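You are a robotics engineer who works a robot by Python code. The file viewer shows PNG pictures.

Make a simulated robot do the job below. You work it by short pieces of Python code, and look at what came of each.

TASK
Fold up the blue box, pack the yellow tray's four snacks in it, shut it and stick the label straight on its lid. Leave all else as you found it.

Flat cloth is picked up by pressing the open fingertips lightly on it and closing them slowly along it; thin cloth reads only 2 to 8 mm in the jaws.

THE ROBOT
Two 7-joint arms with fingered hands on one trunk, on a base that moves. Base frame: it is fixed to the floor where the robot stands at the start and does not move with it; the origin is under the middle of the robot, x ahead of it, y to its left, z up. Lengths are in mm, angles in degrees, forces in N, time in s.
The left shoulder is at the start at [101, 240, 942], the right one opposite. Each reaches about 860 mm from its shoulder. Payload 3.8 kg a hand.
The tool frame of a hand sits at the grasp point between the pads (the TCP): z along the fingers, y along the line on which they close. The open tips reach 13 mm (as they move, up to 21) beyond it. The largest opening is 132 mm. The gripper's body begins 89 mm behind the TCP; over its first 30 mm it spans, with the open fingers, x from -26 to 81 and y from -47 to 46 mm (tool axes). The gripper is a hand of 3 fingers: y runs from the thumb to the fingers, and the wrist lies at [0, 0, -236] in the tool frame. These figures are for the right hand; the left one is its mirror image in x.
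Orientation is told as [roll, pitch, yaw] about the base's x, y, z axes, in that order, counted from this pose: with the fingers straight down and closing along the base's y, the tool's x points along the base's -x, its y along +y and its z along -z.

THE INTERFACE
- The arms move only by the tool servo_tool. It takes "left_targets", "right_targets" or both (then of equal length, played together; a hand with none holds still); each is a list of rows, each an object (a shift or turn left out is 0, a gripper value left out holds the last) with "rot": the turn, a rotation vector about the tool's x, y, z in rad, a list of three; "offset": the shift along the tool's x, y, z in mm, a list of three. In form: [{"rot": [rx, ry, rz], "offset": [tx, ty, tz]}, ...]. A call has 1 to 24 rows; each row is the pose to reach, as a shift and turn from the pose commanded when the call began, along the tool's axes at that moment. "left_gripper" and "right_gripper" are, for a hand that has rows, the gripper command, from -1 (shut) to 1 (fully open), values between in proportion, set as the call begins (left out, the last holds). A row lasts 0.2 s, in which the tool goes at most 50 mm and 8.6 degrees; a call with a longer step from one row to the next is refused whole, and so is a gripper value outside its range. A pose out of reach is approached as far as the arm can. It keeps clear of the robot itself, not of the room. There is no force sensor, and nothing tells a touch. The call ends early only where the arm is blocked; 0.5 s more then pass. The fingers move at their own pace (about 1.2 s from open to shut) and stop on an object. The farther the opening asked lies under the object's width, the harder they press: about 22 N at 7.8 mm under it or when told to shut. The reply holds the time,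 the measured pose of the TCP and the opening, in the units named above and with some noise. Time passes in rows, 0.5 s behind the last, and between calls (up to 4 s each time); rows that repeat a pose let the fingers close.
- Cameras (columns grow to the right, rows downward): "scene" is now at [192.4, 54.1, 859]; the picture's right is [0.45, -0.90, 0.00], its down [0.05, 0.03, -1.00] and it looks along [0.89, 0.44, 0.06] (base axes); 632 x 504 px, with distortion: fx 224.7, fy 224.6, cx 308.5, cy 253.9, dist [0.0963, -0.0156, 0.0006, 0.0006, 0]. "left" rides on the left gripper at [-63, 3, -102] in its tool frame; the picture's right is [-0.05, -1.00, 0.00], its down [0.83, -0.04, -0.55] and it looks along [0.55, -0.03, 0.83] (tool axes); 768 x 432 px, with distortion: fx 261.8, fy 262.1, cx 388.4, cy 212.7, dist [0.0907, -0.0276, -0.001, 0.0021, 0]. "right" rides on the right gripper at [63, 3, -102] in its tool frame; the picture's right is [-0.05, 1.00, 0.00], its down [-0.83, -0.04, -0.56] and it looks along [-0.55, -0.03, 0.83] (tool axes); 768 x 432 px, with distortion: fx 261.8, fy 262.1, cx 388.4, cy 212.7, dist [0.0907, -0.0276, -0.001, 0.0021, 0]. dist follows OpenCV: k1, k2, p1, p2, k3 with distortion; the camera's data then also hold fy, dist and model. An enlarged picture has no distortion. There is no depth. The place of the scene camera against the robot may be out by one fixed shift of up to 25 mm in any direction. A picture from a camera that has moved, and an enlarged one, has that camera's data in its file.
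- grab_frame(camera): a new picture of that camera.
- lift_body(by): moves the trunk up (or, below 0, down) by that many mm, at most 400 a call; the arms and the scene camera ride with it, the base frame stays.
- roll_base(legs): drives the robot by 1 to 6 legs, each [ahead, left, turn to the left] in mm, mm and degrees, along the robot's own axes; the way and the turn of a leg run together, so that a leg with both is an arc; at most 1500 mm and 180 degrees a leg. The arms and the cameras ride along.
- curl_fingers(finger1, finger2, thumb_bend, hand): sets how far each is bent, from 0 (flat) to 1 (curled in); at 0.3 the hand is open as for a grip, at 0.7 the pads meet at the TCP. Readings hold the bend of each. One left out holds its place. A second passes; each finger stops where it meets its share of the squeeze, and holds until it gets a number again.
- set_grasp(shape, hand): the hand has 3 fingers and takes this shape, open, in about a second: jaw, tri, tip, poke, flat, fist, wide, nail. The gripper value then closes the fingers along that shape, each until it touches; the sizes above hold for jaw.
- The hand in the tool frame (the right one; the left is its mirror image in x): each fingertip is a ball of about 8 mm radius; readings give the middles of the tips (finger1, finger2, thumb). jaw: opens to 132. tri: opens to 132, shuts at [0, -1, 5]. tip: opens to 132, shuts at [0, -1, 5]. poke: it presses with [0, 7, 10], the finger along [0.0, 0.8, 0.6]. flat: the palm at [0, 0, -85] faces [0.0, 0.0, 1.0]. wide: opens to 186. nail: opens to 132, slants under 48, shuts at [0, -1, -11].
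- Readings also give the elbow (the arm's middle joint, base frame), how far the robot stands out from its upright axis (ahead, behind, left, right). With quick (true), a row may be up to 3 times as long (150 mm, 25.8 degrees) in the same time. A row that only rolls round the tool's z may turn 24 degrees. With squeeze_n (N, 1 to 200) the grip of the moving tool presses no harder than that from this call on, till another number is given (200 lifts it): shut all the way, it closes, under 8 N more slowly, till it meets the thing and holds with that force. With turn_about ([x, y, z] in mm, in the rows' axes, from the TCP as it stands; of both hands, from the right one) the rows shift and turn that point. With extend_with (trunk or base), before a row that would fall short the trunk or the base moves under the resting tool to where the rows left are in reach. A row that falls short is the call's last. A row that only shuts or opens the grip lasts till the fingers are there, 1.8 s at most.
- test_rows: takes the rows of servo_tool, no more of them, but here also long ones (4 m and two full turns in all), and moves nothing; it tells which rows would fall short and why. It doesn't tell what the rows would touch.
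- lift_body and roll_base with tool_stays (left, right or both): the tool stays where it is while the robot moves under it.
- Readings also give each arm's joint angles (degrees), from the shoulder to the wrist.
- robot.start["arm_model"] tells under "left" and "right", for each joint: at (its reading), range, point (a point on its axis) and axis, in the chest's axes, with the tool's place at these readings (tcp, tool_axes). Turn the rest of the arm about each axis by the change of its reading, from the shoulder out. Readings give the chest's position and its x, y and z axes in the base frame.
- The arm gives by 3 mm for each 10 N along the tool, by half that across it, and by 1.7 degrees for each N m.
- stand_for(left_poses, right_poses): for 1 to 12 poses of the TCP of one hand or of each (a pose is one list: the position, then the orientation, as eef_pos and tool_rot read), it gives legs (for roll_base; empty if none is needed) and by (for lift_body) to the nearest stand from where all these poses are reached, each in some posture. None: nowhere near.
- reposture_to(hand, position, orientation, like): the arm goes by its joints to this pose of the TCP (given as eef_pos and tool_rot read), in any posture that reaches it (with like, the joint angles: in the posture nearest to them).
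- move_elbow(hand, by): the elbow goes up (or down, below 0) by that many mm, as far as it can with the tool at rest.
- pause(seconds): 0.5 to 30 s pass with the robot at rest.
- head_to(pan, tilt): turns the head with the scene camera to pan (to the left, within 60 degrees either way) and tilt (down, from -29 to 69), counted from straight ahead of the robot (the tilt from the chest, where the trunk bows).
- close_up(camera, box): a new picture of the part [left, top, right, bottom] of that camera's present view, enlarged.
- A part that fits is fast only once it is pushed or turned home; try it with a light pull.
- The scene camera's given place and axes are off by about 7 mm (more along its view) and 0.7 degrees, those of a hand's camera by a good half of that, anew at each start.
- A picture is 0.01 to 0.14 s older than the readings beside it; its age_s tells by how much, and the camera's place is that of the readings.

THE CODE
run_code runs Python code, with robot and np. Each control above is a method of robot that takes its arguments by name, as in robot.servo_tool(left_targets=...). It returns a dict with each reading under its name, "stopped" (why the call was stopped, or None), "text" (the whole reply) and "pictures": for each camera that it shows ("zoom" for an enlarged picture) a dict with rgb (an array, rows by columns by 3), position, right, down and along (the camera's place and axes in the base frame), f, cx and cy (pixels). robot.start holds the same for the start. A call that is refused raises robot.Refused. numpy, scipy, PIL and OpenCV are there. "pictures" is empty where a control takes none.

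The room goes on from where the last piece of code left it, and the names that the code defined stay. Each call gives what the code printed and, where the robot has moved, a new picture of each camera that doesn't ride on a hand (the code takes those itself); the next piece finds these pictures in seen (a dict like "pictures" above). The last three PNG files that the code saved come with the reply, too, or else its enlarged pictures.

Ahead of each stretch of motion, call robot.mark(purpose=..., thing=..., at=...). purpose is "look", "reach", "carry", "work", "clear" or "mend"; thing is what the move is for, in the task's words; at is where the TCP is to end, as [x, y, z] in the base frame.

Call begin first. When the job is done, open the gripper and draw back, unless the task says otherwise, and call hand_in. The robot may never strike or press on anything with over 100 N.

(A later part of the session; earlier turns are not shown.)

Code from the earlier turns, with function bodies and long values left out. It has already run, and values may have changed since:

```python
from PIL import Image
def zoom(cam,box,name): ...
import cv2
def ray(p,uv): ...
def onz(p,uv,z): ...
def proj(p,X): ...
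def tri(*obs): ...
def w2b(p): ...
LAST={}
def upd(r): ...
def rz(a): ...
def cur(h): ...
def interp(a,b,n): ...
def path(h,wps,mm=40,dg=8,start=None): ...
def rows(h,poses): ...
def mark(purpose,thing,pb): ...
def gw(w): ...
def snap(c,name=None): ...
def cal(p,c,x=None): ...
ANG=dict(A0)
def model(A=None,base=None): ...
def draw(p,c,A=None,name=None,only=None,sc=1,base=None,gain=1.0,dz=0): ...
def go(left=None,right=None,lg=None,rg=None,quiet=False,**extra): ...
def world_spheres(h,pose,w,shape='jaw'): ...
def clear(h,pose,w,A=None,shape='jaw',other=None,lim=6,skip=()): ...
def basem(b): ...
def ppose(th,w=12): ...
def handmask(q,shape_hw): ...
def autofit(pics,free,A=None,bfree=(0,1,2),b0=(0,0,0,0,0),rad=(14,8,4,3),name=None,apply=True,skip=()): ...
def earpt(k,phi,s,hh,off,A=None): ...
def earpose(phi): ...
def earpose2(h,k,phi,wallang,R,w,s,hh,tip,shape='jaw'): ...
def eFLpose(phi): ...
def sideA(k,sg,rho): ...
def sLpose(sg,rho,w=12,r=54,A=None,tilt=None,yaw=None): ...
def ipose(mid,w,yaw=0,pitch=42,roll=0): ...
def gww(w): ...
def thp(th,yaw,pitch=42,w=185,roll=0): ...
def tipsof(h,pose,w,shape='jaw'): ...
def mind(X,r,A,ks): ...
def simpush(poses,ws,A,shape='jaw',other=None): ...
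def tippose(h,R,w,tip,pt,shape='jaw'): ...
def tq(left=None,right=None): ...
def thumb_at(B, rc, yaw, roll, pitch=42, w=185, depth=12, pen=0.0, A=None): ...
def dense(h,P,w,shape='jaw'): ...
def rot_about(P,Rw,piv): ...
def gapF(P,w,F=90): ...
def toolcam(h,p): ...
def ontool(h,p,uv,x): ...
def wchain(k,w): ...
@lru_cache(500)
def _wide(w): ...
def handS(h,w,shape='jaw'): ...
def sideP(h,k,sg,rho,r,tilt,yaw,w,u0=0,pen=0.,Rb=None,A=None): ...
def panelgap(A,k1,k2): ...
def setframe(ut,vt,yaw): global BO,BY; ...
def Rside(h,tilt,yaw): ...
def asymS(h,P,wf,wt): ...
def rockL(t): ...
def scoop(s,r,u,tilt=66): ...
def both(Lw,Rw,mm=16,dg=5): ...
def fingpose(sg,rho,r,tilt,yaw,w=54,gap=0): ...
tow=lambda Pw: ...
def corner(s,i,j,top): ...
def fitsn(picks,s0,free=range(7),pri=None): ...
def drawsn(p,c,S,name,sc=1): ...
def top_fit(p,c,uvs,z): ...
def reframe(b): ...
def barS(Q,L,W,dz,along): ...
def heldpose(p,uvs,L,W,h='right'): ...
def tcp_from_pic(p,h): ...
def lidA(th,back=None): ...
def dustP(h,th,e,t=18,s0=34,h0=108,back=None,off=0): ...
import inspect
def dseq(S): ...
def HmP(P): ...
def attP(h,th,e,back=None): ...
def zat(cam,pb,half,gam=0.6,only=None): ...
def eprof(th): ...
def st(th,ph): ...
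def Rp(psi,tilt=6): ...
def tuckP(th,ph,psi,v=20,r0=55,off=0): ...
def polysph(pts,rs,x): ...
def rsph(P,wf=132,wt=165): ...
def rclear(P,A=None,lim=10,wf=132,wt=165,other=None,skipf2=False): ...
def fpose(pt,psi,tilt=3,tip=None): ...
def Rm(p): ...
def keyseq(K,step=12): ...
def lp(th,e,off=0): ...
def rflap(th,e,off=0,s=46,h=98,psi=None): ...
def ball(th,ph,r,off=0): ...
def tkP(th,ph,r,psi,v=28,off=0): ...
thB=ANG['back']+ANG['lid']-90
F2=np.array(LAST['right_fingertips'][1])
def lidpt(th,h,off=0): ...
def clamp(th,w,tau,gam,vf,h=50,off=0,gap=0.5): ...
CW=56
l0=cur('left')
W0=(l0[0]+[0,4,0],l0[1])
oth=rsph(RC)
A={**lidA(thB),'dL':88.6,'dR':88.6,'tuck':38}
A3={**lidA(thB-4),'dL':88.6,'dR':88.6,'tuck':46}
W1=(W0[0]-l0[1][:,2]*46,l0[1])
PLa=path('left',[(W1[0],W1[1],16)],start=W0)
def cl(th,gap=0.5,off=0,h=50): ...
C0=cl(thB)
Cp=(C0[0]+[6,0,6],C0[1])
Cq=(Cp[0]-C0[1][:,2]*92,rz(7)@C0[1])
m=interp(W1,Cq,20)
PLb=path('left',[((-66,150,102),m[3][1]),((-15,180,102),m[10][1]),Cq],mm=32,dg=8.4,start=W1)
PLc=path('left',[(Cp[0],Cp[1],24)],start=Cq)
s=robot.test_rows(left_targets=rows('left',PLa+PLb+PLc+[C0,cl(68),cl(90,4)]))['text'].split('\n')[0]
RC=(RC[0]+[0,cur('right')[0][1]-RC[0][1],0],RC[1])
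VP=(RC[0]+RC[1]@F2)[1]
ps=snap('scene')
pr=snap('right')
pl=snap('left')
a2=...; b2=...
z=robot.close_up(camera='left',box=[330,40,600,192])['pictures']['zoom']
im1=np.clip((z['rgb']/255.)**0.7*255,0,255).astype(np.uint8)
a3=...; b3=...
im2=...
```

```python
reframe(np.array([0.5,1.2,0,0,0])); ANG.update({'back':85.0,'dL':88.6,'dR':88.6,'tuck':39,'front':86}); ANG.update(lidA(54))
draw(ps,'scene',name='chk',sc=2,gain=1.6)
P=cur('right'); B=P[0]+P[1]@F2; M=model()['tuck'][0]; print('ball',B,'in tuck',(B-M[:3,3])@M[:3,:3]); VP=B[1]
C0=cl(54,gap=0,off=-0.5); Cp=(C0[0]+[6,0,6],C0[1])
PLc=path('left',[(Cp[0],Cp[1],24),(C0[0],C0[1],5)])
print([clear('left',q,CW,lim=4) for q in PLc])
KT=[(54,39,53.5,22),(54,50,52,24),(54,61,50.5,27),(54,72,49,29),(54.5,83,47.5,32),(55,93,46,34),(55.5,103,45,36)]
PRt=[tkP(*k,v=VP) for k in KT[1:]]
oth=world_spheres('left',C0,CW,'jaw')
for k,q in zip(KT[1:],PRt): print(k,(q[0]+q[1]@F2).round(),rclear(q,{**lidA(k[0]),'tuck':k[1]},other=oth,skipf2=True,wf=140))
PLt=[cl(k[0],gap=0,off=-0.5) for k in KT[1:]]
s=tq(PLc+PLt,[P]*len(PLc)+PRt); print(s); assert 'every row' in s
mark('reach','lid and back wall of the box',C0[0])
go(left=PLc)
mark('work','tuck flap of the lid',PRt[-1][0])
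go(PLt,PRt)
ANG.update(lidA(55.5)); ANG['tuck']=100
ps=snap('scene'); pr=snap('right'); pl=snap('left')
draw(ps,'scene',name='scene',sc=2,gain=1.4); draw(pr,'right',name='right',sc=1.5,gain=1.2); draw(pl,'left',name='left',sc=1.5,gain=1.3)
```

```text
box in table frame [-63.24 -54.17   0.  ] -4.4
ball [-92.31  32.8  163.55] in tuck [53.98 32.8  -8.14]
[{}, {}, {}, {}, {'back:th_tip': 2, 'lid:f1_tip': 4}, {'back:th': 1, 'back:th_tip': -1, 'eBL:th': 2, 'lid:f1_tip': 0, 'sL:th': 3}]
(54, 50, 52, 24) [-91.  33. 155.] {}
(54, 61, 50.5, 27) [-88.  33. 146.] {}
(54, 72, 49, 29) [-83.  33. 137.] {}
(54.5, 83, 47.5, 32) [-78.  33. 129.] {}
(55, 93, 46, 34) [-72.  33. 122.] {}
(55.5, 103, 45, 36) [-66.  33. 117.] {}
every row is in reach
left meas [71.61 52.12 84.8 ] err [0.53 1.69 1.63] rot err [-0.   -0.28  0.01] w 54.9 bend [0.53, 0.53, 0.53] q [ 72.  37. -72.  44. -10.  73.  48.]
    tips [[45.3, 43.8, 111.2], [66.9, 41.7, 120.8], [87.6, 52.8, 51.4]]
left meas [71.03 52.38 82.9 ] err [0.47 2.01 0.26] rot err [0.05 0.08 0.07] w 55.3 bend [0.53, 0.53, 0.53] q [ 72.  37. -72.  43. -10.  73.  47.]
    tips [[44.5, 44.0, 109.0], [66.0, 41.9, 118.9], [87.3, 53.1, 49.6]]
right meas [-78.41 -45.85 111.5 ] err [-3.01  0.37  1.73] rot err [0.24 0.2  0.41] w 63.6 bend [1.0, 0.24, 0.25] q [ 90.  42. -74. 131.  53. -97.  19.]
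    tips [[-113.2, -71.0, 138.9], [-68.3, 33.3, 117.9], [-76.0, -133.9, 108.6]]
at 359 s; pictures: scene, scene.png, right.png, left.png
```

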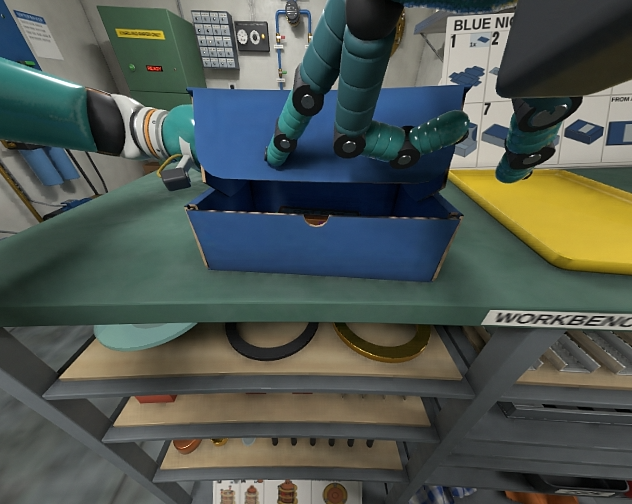

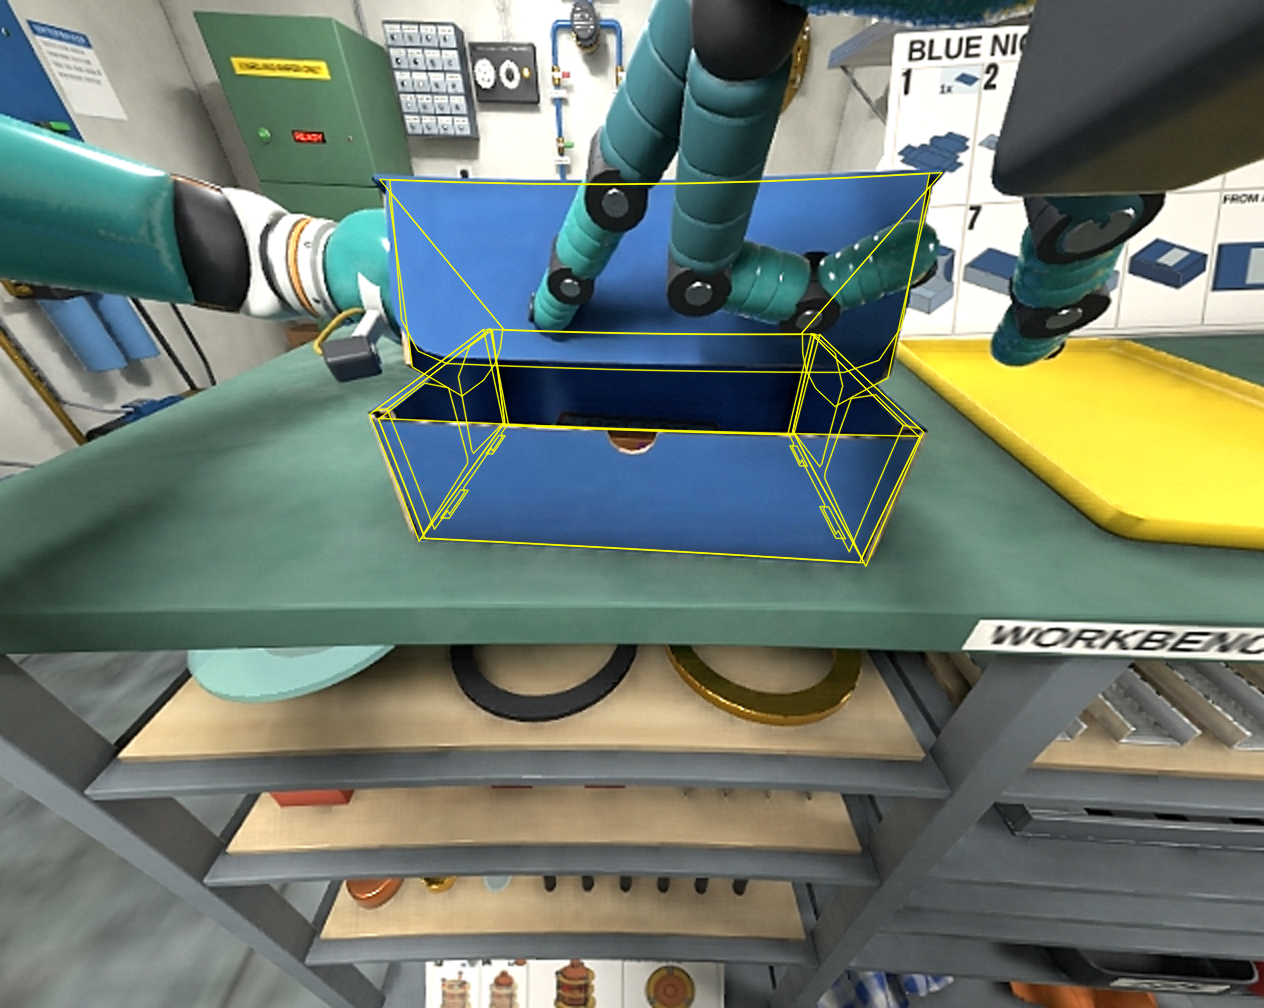

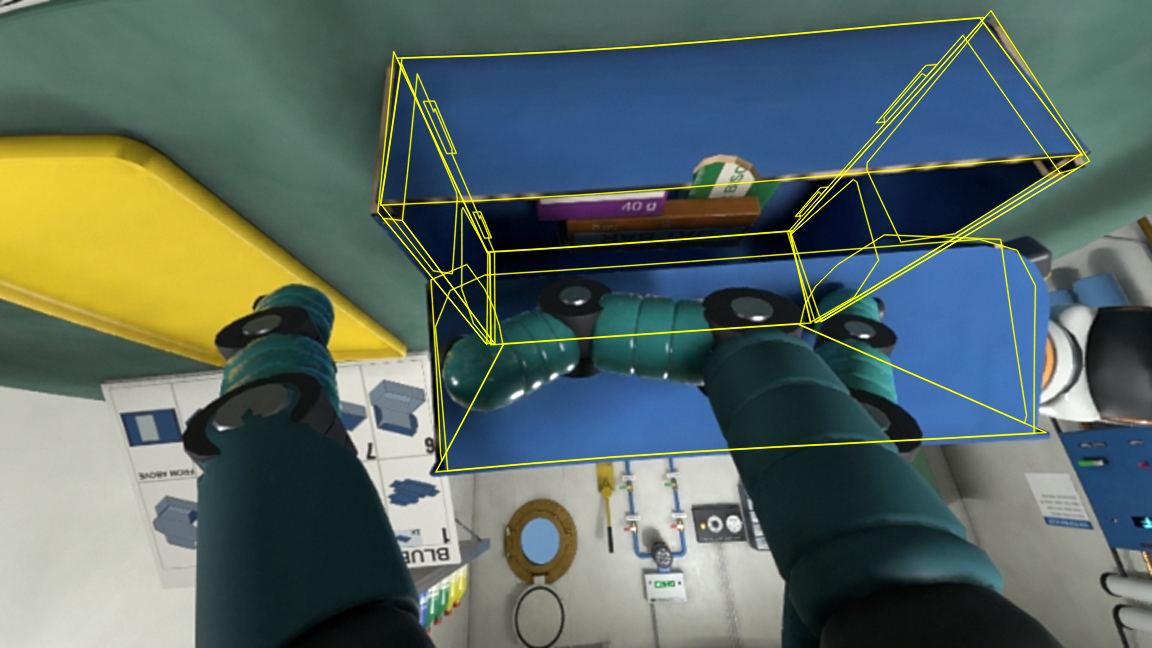

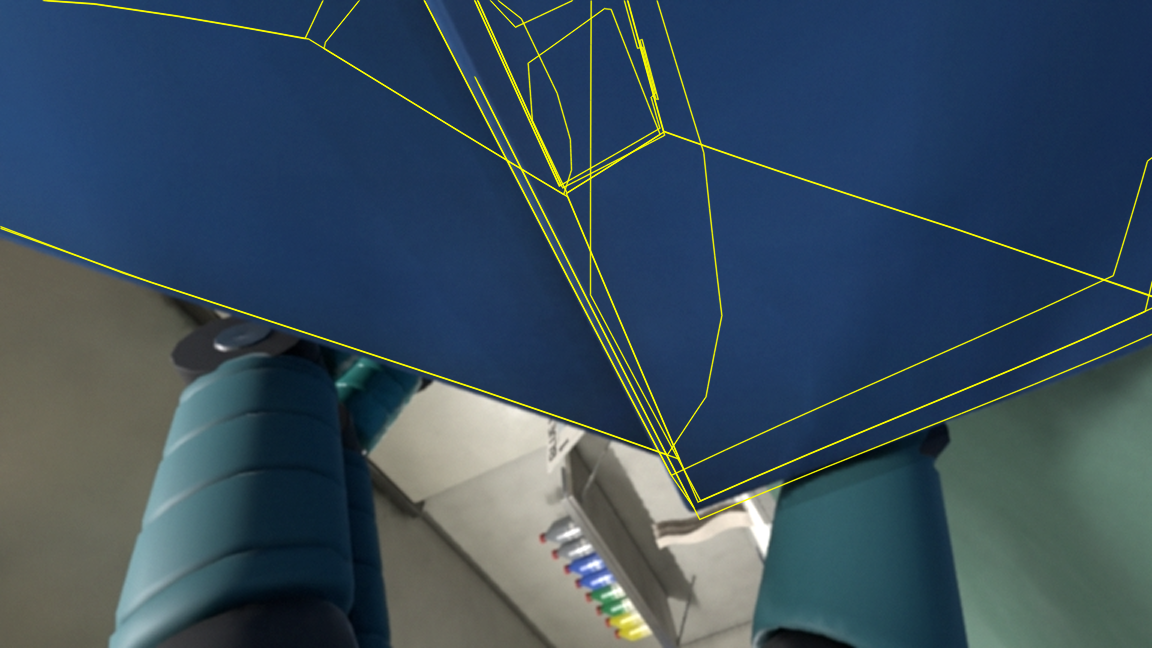

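```python
KT=[(58,104,44.5,37),(61,105.5,44,38),(63.5,106,43.5,39),(66,106,43,40),(68,105.5,43,40)]
PRt=[tkP(*k,v=VP) for k in KT]; PLt=[cl(k[0],gap=0,off=-1.5) for k in KT]
for k,q,l in zip(KT,PRt,PLt): print(k,(q[0]+q[1]@F2).round(),rclear(q,{**lidA(k[0]),'tuck':k[1]},skipf2=True,wf=140,lim=8),clear('left',l,CW,lidA(k[0]),lim=1))
s=tq(PLt,PRt); print(s); assert 'every row' in s
mark('work','lid and its tuck flap',PRt[-1][0])
go(PLt,PRt)
ANG.update(lidA(68)); ANG['tuck']=101
ps=snap('scene'); pr=snap('right')
z=zoom('scene',[170,90,490,300],'z1')
Image.fromarray(np.clip((z['rgb']/255.)**0.7*255*1.1,0,255).astype(np.uint8)).resize((1264,int(1264*z['rgb'].shape[0]/z['rgb'].shape[1]))).save('z1.png')
draw(ps,'scene',name='scene',sc=2,gain=1.4); draw(pr,'right',name='right',sc=1.5,gain=1.2,only=['tuck','front'])
```

```text
(58, 104, 44.5, 37) [-66.  33. 110.] {} {'back:th_tip': -1, 'lid:f1_tip': -1}
(61, 105.5, 44, 38) [-67.  33. 103.] {} {'back:th_tip': -1, 'lid:f1_tip': -1}
(63.5, 106, 43.5, 39) [-68.  33.  97.] {} {'back:th_tip': -1, 'lid:f1_tip': -2}
(66, 106, 43, 40) [-69.  33.  91.] {} {'back:th_tip': -1, 'lid:f1_tip': -2}
(68, 105.5, 43, 40) [-69.  33.  86.] {'front:f2_tip': 7} {'back:th_tip': -1, 'lid:f1_tip': -1}
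every row is in reach
left meas [67.26 50.57 76.6 ] err [0.93 0.68 0.13] rot err [0.02 0.14 0.14] w 55.6 bend [0.53, 0.53, 0.53] q [ 70.  37. -70.  45. -12.  72.  40.]
    tips [[37.2, 40.6, 98.9], [57.8, 40.3, 111.7], [88.7, 49.9, 44.1]]
right meas [-79.36 -44.96  77.5 ] err [-0.5   1.25 -0.43] rot err [0.15 0.   0.66] w 63.6 bend [1.0, 0.25, 0.25] q [ 87.  40. -80. 132.  43. -98.  22.]
    tips [[-116.0, -70.2, 102.3], [-70.3, 33.3, 84.8], [-76.3, -133.0, 74.9]]
at 360 s; pictures: scene, z1.png, scene.png, right.png
```

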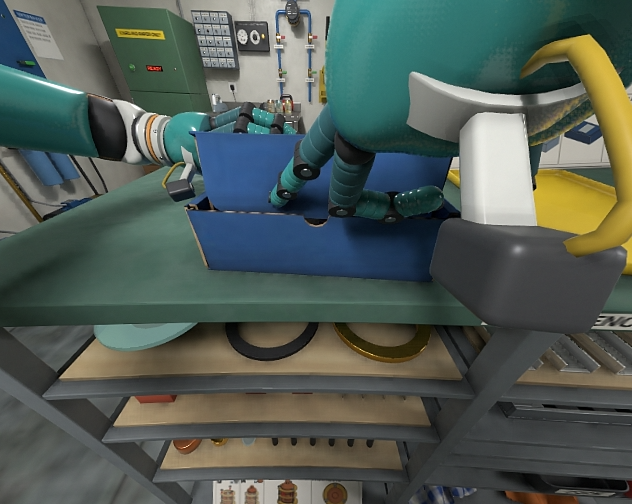

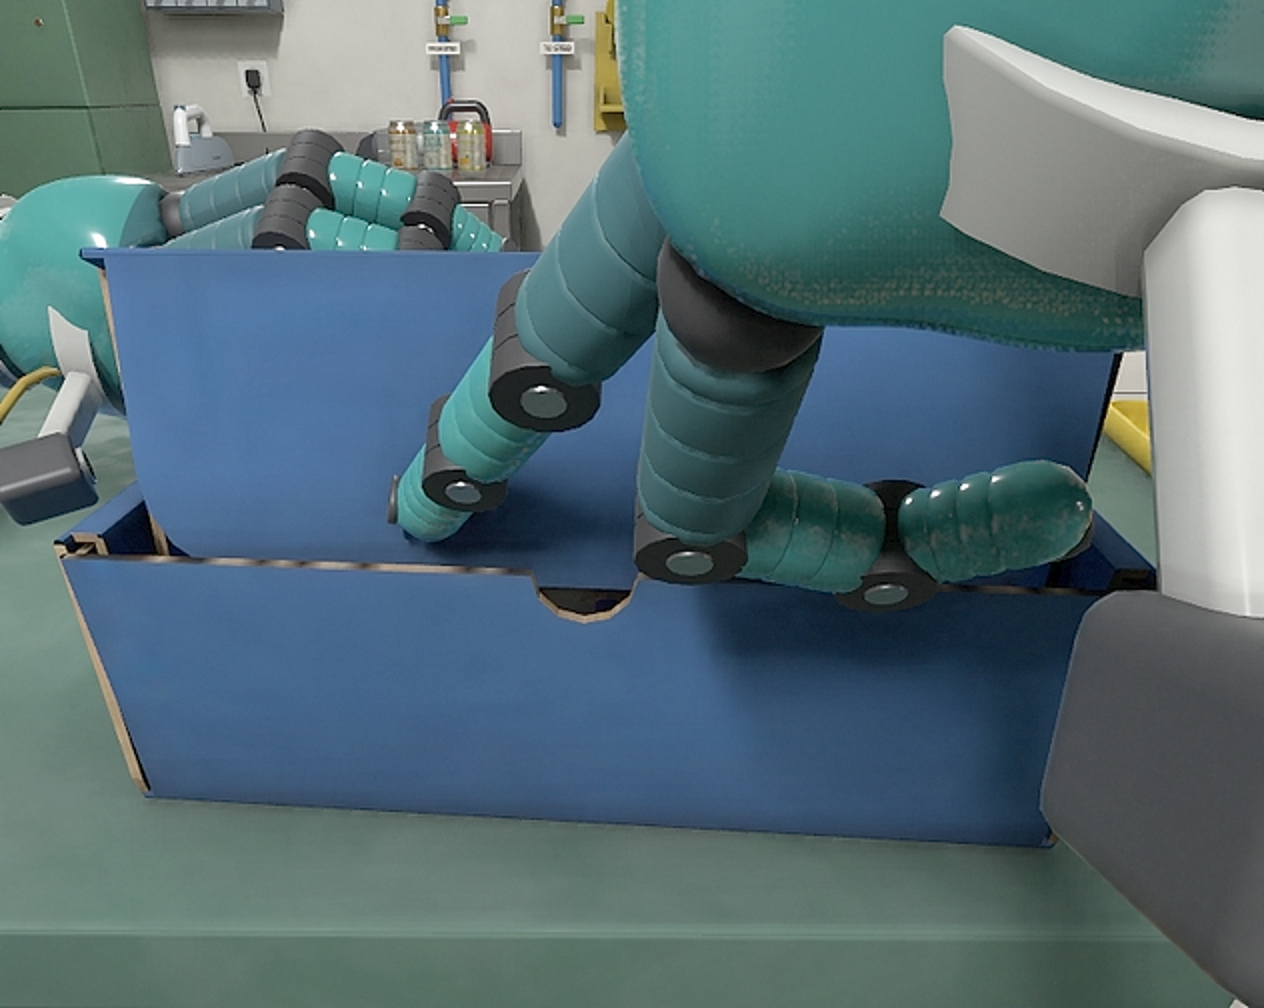

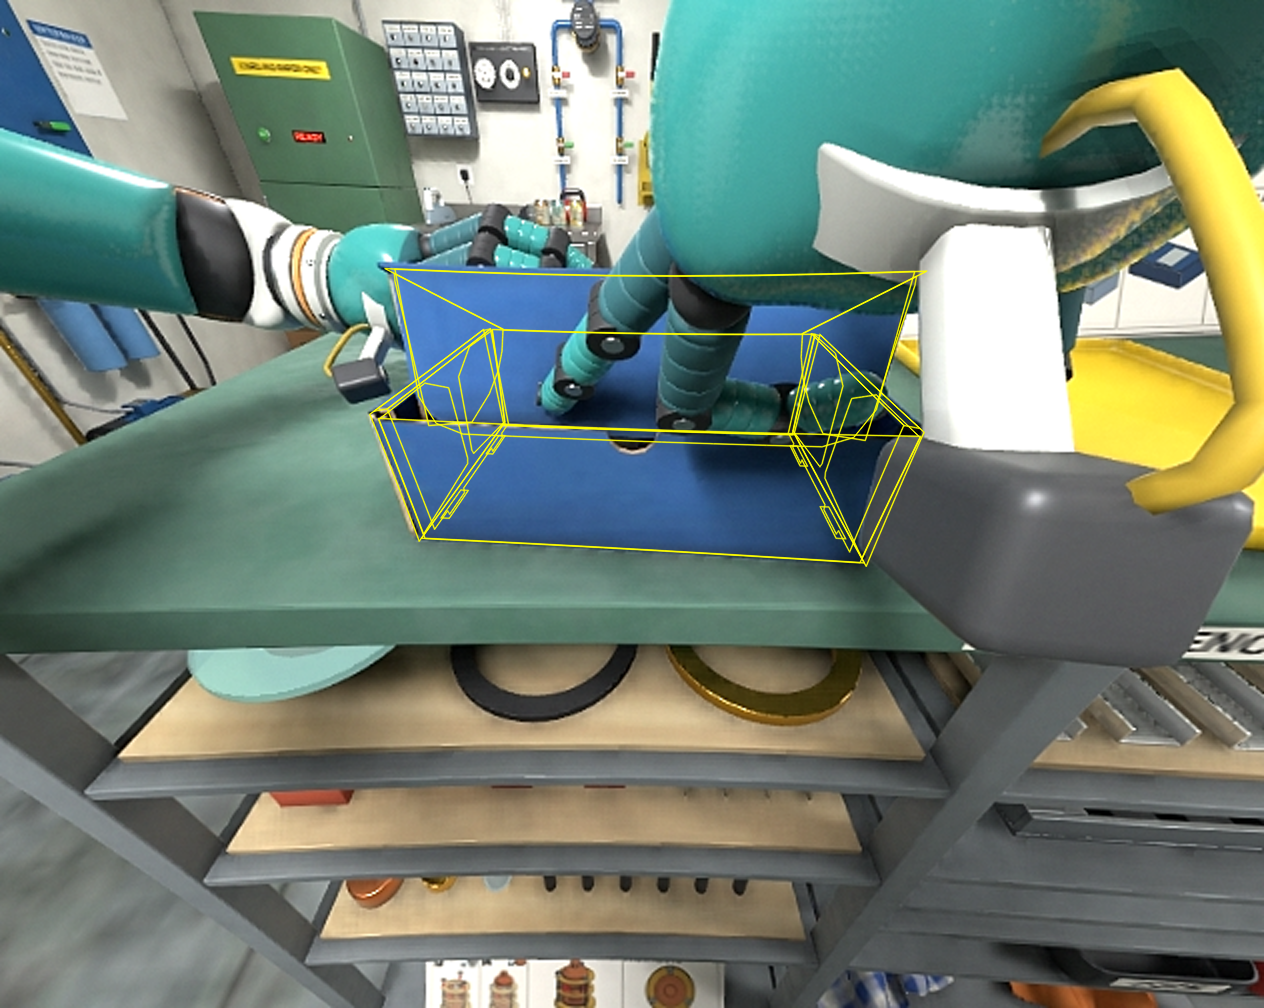

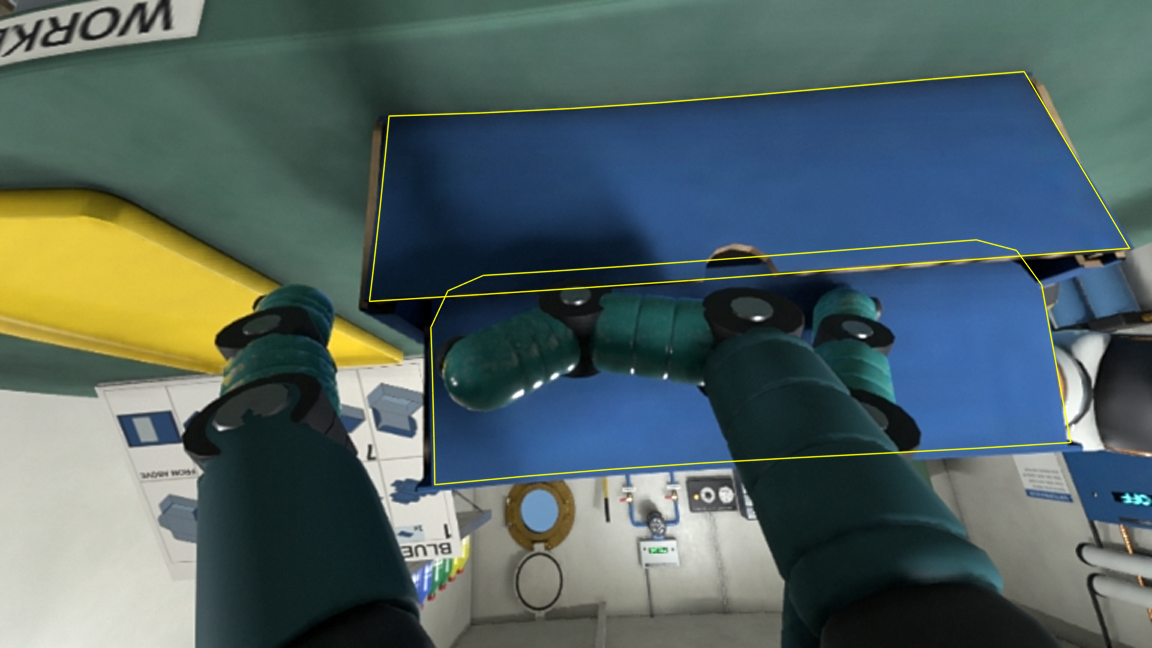

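```python
TH=[69.5,71,73,75.5,78,81,84,86.5,88.5,90,91]
PLt=[cl(t,gap=float(np.interp(t,[71,80,90],[0,2,4])),off=float(np.interp(t,[68,80,90],[-1.5,-2,-3]))) for t in TH]
print([clear('left',l,CW,{**lidA(min(t,90)),'tuck':88},lim=2) for t,l in zip(TH,PLt)][-3:])
r0=cur('right'); B=r0[0]+r0[1]@F2
PRt=[fpose(B+[-7,0,-1],40),fpose(B+[-15,0,0],40),fpose(B+[-25,-3,6],40)]
RM=(np.array([-80,-230,150.]),Rp(46,0))
PRt+=path('right',[((-100,-90,118),Rp(41)),RM],mm=22,start=PRt[-1])
print(len(PLt),len(PRt),[rclear(q,{**lidA(t),'tuck':92},wf=140,lim=8,skipf2=True) for t,q in zip(TH,PRt)])
s=tq(PLt,PRt); print(s); assert 'every row' in s
mark('work','lid of the box',PLt[-1][0])
go(PLt,PRt)
ANG.update(lidA(90)); ANG['tuck']=85
ps=snap('scene'); pr=snap('right'); pl=snap('left')
z=zoom('scene',[170,110,490,300],'z1')
Image.fromarray(np.clip((z['rgb']/255.)**0.7*255*1.1,0,255).astype(np.uint8)).resize((1264,int(1264*z['rgb'].shape[0]/z['rgb'].shape[1]))).save('z1.png')
draw(ps,'scene',name='scene',sc=2,gain=1.4,only=['lid','front','back']); draw(pr,'right',name='right',sc=1.5,gain=1.2,only=['lid','front','back'])
```

```text
[{'lid:f1_tip': -3}, {'lid:f1_tip': -3}, {'lid:f1_tip': -4}]
11 13 [{'front:f2_tip': 5}, {'front:f2_tip': 7}, {}, {}, {}, {}, {}, {}, {}, {}, {}]
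right hand would fall short: row 7, 8, 9, 10, 11, 12, 13 (row 7: joint 4, 6 at its end (1 is at the shoulder); short by 11.0 mm and 1.0 degrees; the last pose is in reach
Traceback (most recent call last):
  File "code230", line 9, in <module>
    s=tq(PLt,PRt); print(s); assert 'every row' in s
                                    ^^^^^^^^^^^^^^^^
AssertionError
at 360 s; pictures: scene
```

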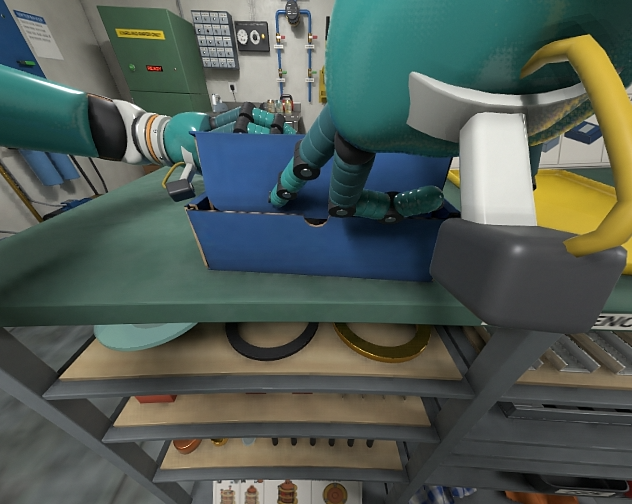

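```python
PRt=[fpose(B+[-7,0,-1],39),fpose(B+[-15,0,0],37),fpose(B+[-24,-3,6],35)]
RM=(np.array([-45,-250,165.]),Rp(32,0))
PRt+=path('right',[((-92,-100,122),Rp(28)),RM],mm=24,start=PRt[-1])
print(len(PLt),len(PRt),[rclear(q,{**lidA(t-2),'tuck':92},wf=140,lim=10,skipf2=True) for t,q in zip(TH+[92]*4,PRt)])
s=tq(PLt,PRt); print(s); assert 'every row' in s
mark('work','lid of the box',PLt[-1][0])
go(PLt,PRt)
ANG.update(lidA(90)); ANG['tuck']=85
ps=snap('scene'); pr=snap('right'); pl=snap('left')
z=zoom('scene',[170,110,490,300],'z1')
Image.fromarray(np.clip((z['rgb']/255.)**0.7*255*1.1,0,255).astype(np.uint8)).resize((1264,int(1264*z['rgb'].shape[0]/z['rgb'].shape[1]))).save('z1.png')
draw(ps,'scene',name='scene',sc=2,gain=1.4,only=['lid','front','back']); draw(pr,'right',name='right',sc=1.5,gain=1.2,only=['lid','front','back'])
```

```text
11 13 [{'front:f2_tip': 5}, {'front:f2_tip': 7}, {}, {}, {}, {}, {}, {}, {}, {}, {}, {}, {}]
every row is in reach
left meas [61.98 47.44 64.5 ] err [-1.72 -1.54  2.02] rot err [-0.33  0.36 -0.39] w 55.3 bend [0.53, 0.53, 0.53] q [ 69.  35. -68.  43. -14.  73.  28.]
    tips [[27.7, 40.3, 81.3], [45.4, 37.8, 97.0], [87.8, 47.5, 38.2]]
right meas [ -45.97 -251.22  166.2 ] err [-0.97 -1.22  1.2 ] rot err [-0.   -0.2  -0.17] w 63.6 bend [1.0, 0.26, 0.25] q [ 82.  85. -62. 137.  70. -81. -10.]
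    tips [[-79.9, -273.6, 196.9], [-31.5, -174.9, 167.2], [-47.0, -339.3, 167.5]]
at 363 s; pictures: scene, z1.png, scene.png, right.png
```

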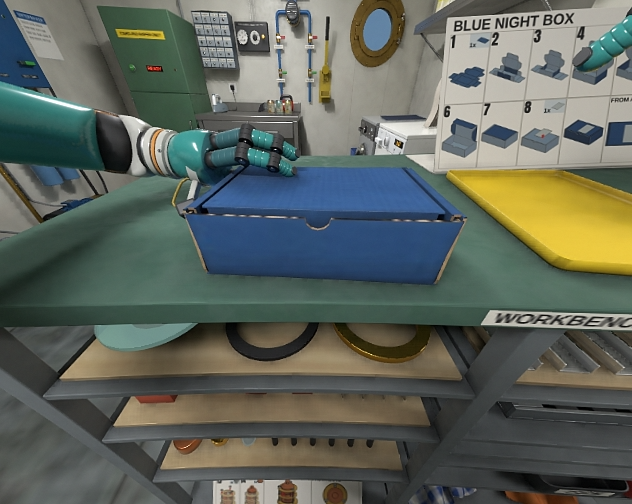

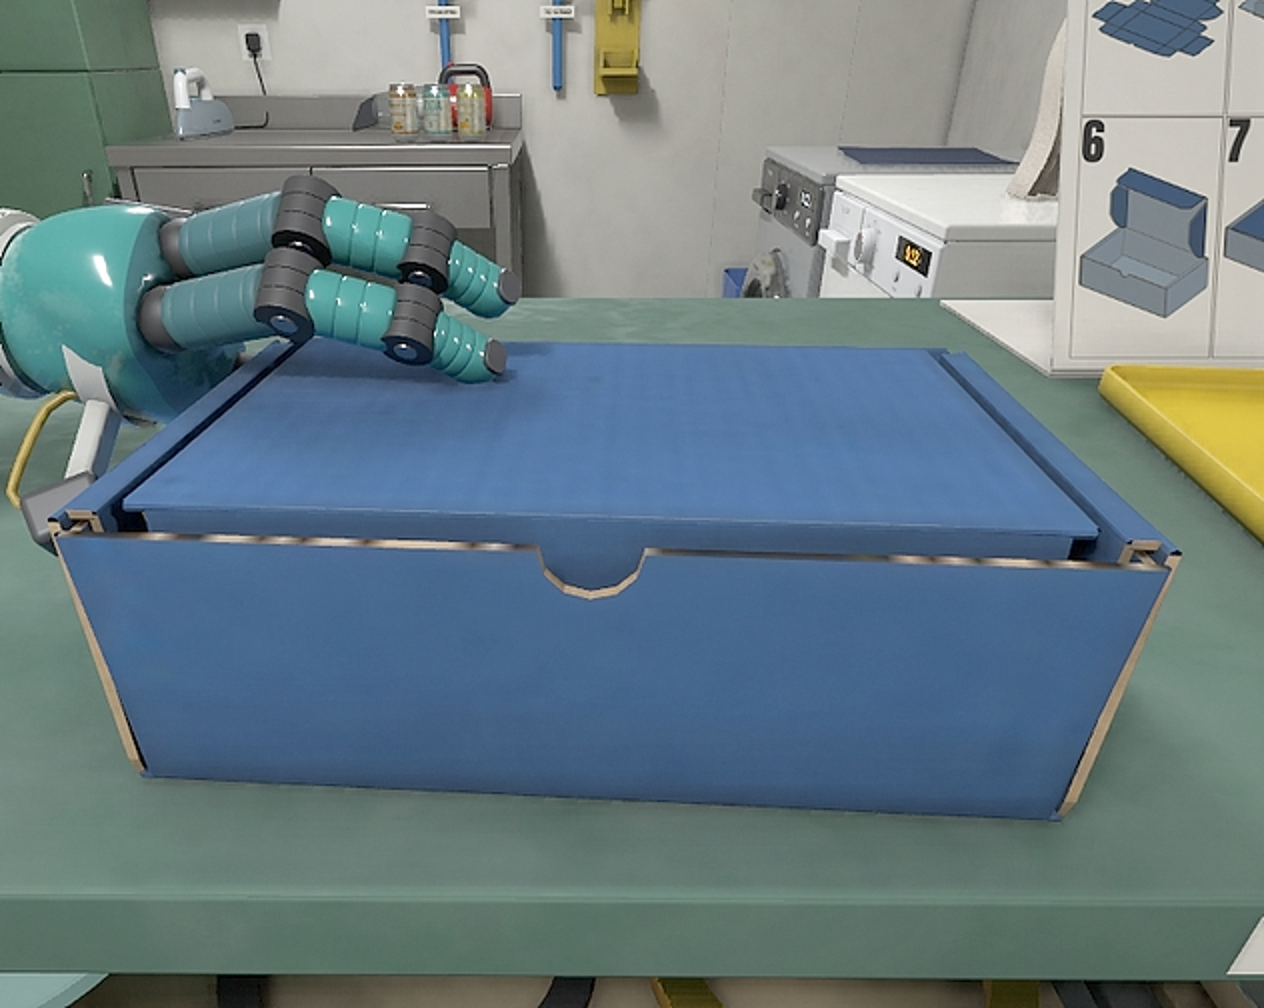

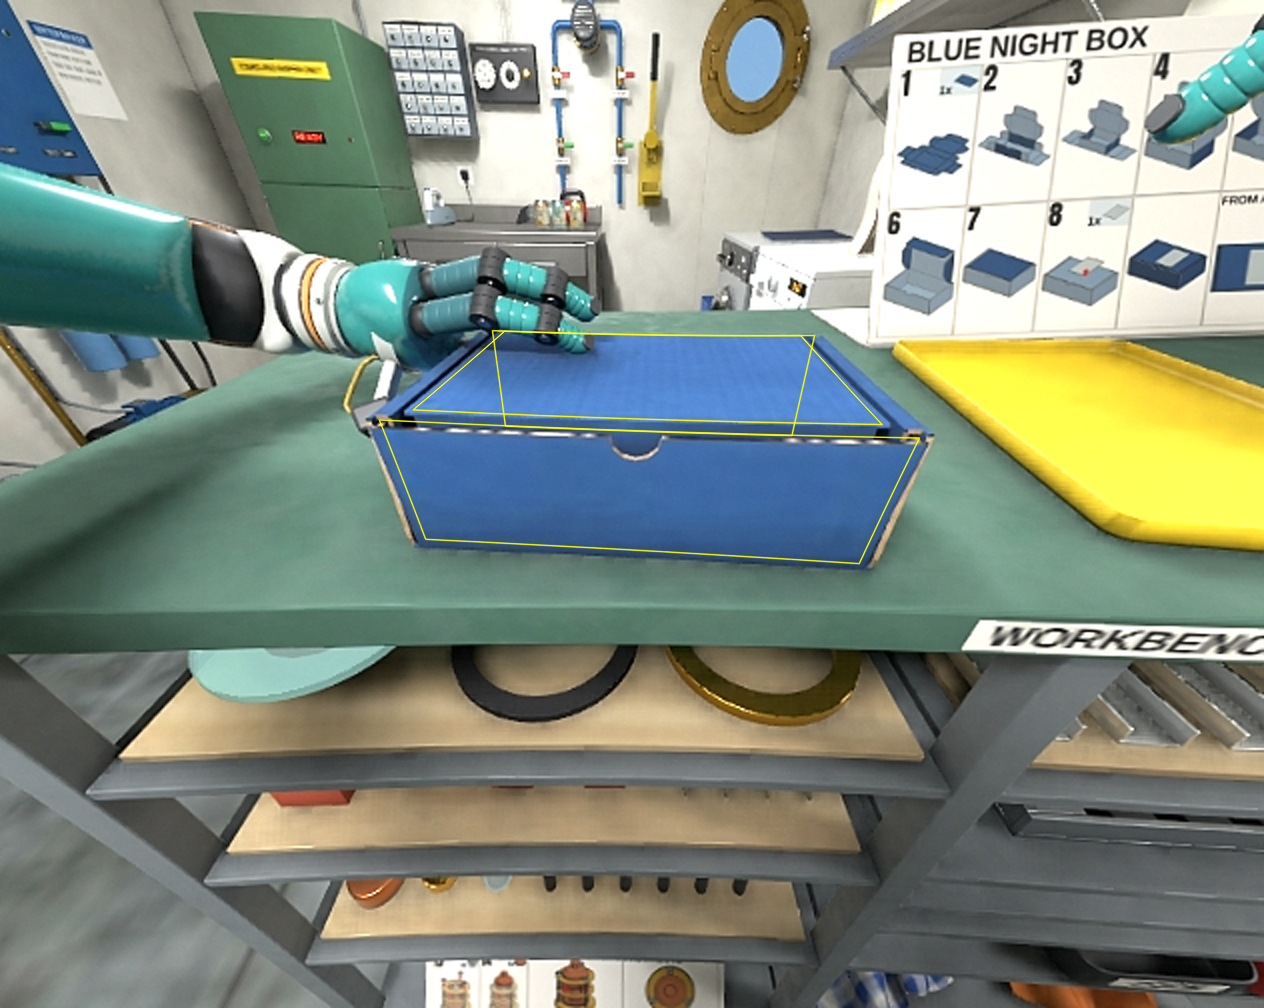

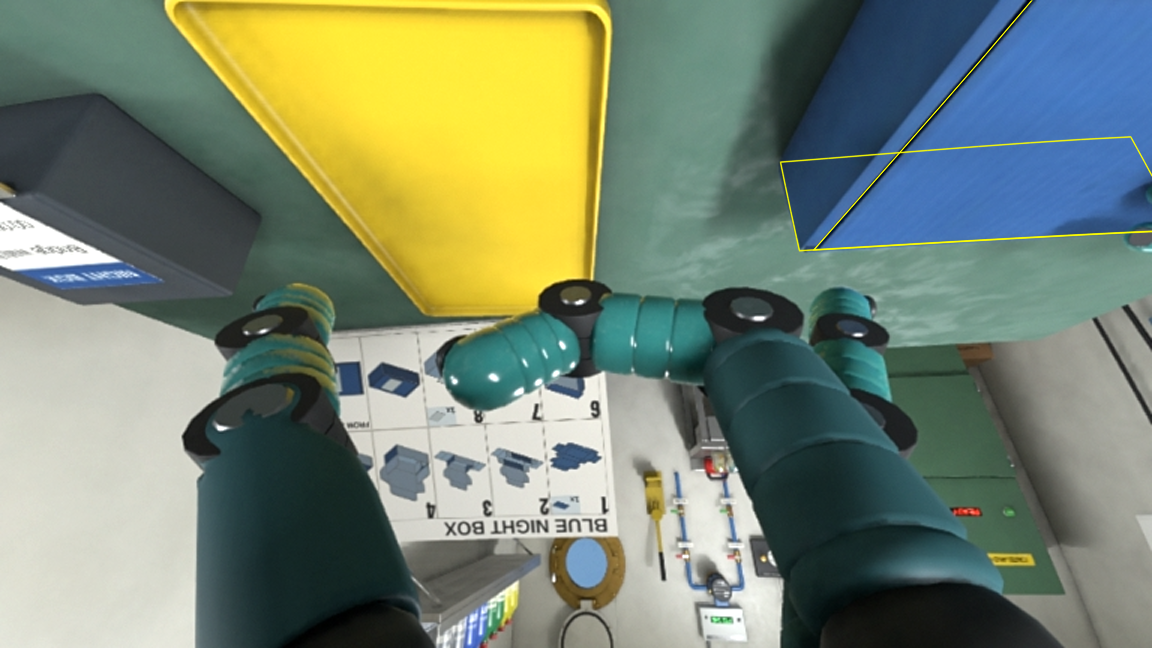

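```python
zs=zoom('scene',[515,90,632,170],'zs')
mark('look','label',cur('right')[0])
r=upd(robot.head_to(pan=-24,tilt=35)); print(r['head pan, tilt'])
ps=snap('scene'); Image.fromarray(cv2.resize(ps['rgb'],None,fx=2,fy=2,interpolation=cv2.INTER_CUBIC)).save('scene.png')
print(proj(cal(ps,'scene'),np.array([[520,-290,879+90]])), w2b(np.array([520,-290,879+90.])))
zr=zoom('right',[0,40,200,230],'zr')
```

```text
[-23.9, 34.9]
[[549.27 129.03]] [  49.24 -604.83   89.9 ]
at 364 s; pictures: scene, zs.png, scene.png, zr.png
```

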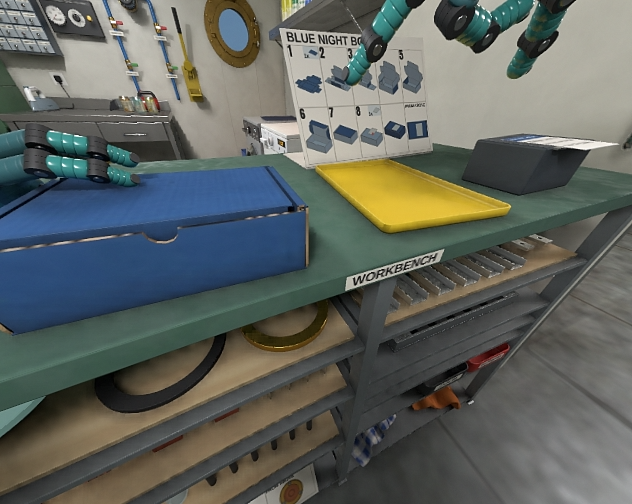

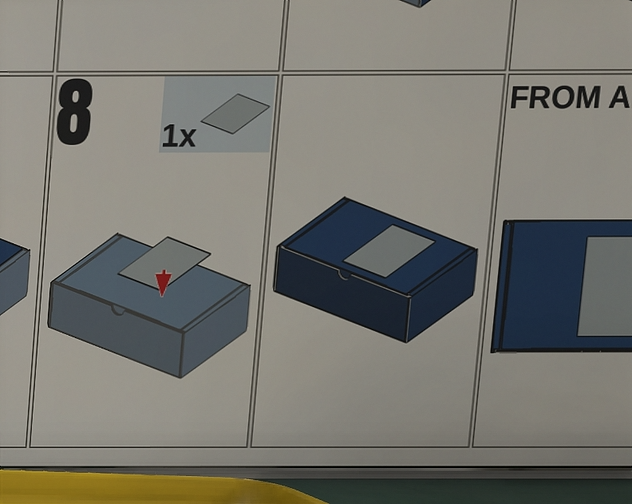

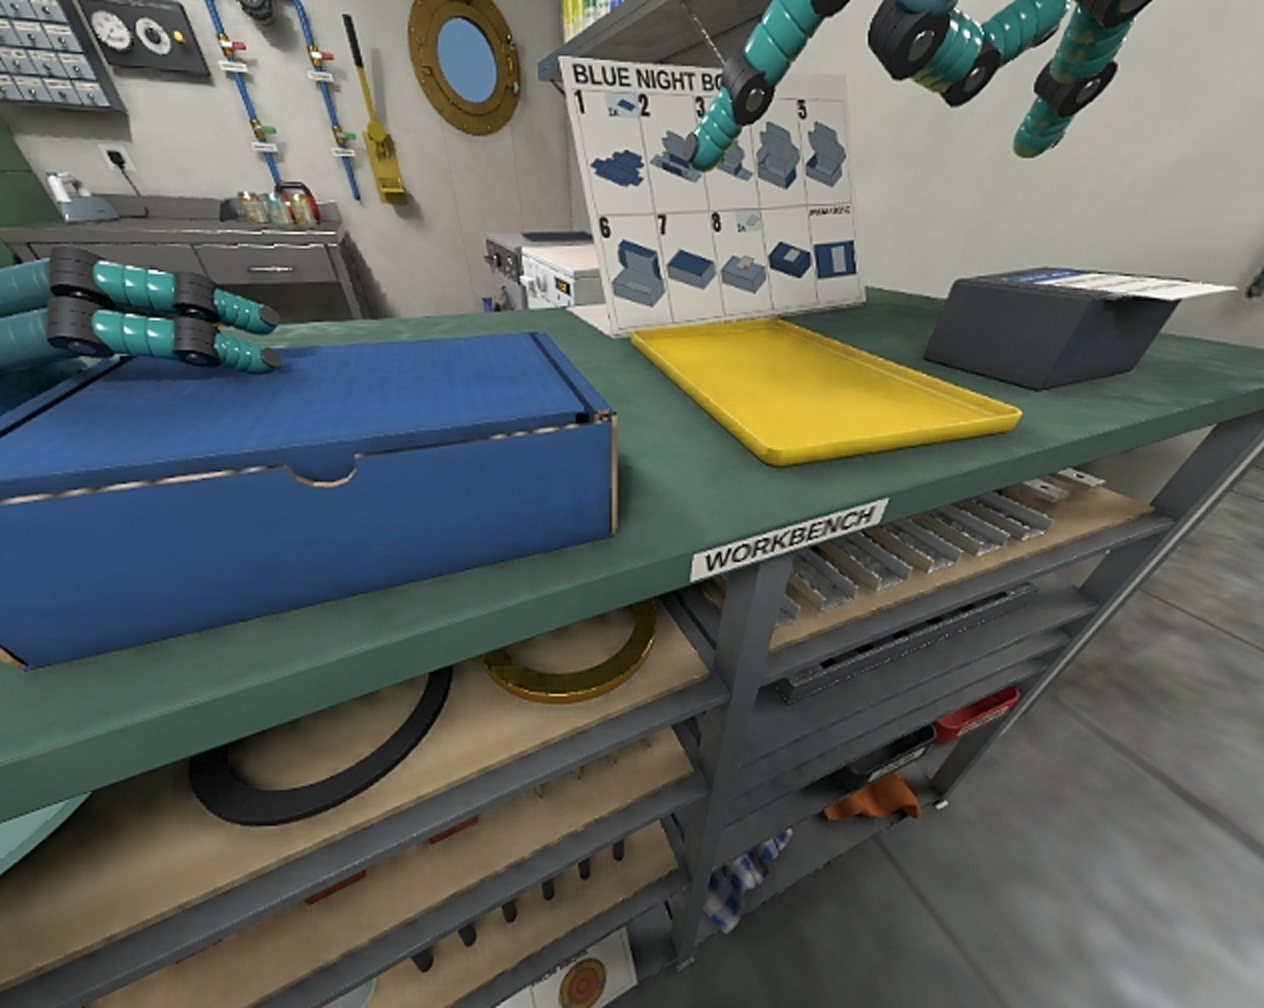

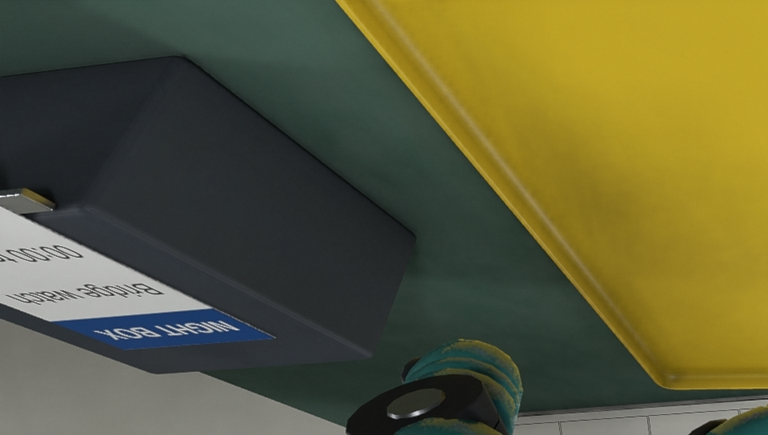

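```python
zl=zoom('scene',[500,95,632,200],'zl'); Image.fromarray(cv2.resize(zl['rgb'],None,fx=2,fy=2,interpolation=cv2.INTER_CUBIC)).save('zl.png')
zs=zoom('scene',[375,95,445,151],'zs')
zr2=zoom('right',[200,225,290,276],'zr2')
print({k:zl[k] for k in ('f','cx','cy')}, zl['rgb'].shape)
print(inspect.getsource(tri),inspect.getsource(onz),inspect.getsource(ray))
```

```text
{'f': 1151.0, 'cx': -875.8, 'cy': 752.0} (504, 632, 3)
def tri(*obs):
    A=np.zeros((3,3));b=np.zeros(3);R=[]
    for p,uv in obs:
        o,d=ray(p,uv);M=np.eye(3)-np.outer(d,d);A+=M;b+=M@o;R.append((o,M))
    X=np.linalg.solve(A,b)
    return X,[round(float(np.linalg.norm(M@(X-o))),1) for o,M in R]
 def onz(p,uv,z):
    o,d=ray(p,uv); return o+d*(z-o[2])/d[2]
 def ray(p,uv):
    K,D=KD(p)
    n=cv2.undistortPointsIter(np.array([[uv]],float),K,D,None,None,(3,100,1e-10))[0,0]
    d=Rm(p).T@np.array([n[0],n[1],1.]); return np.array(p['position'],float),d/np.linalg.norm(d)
at 364 s; pictures: zl.png, zs.png, zr2.png
```

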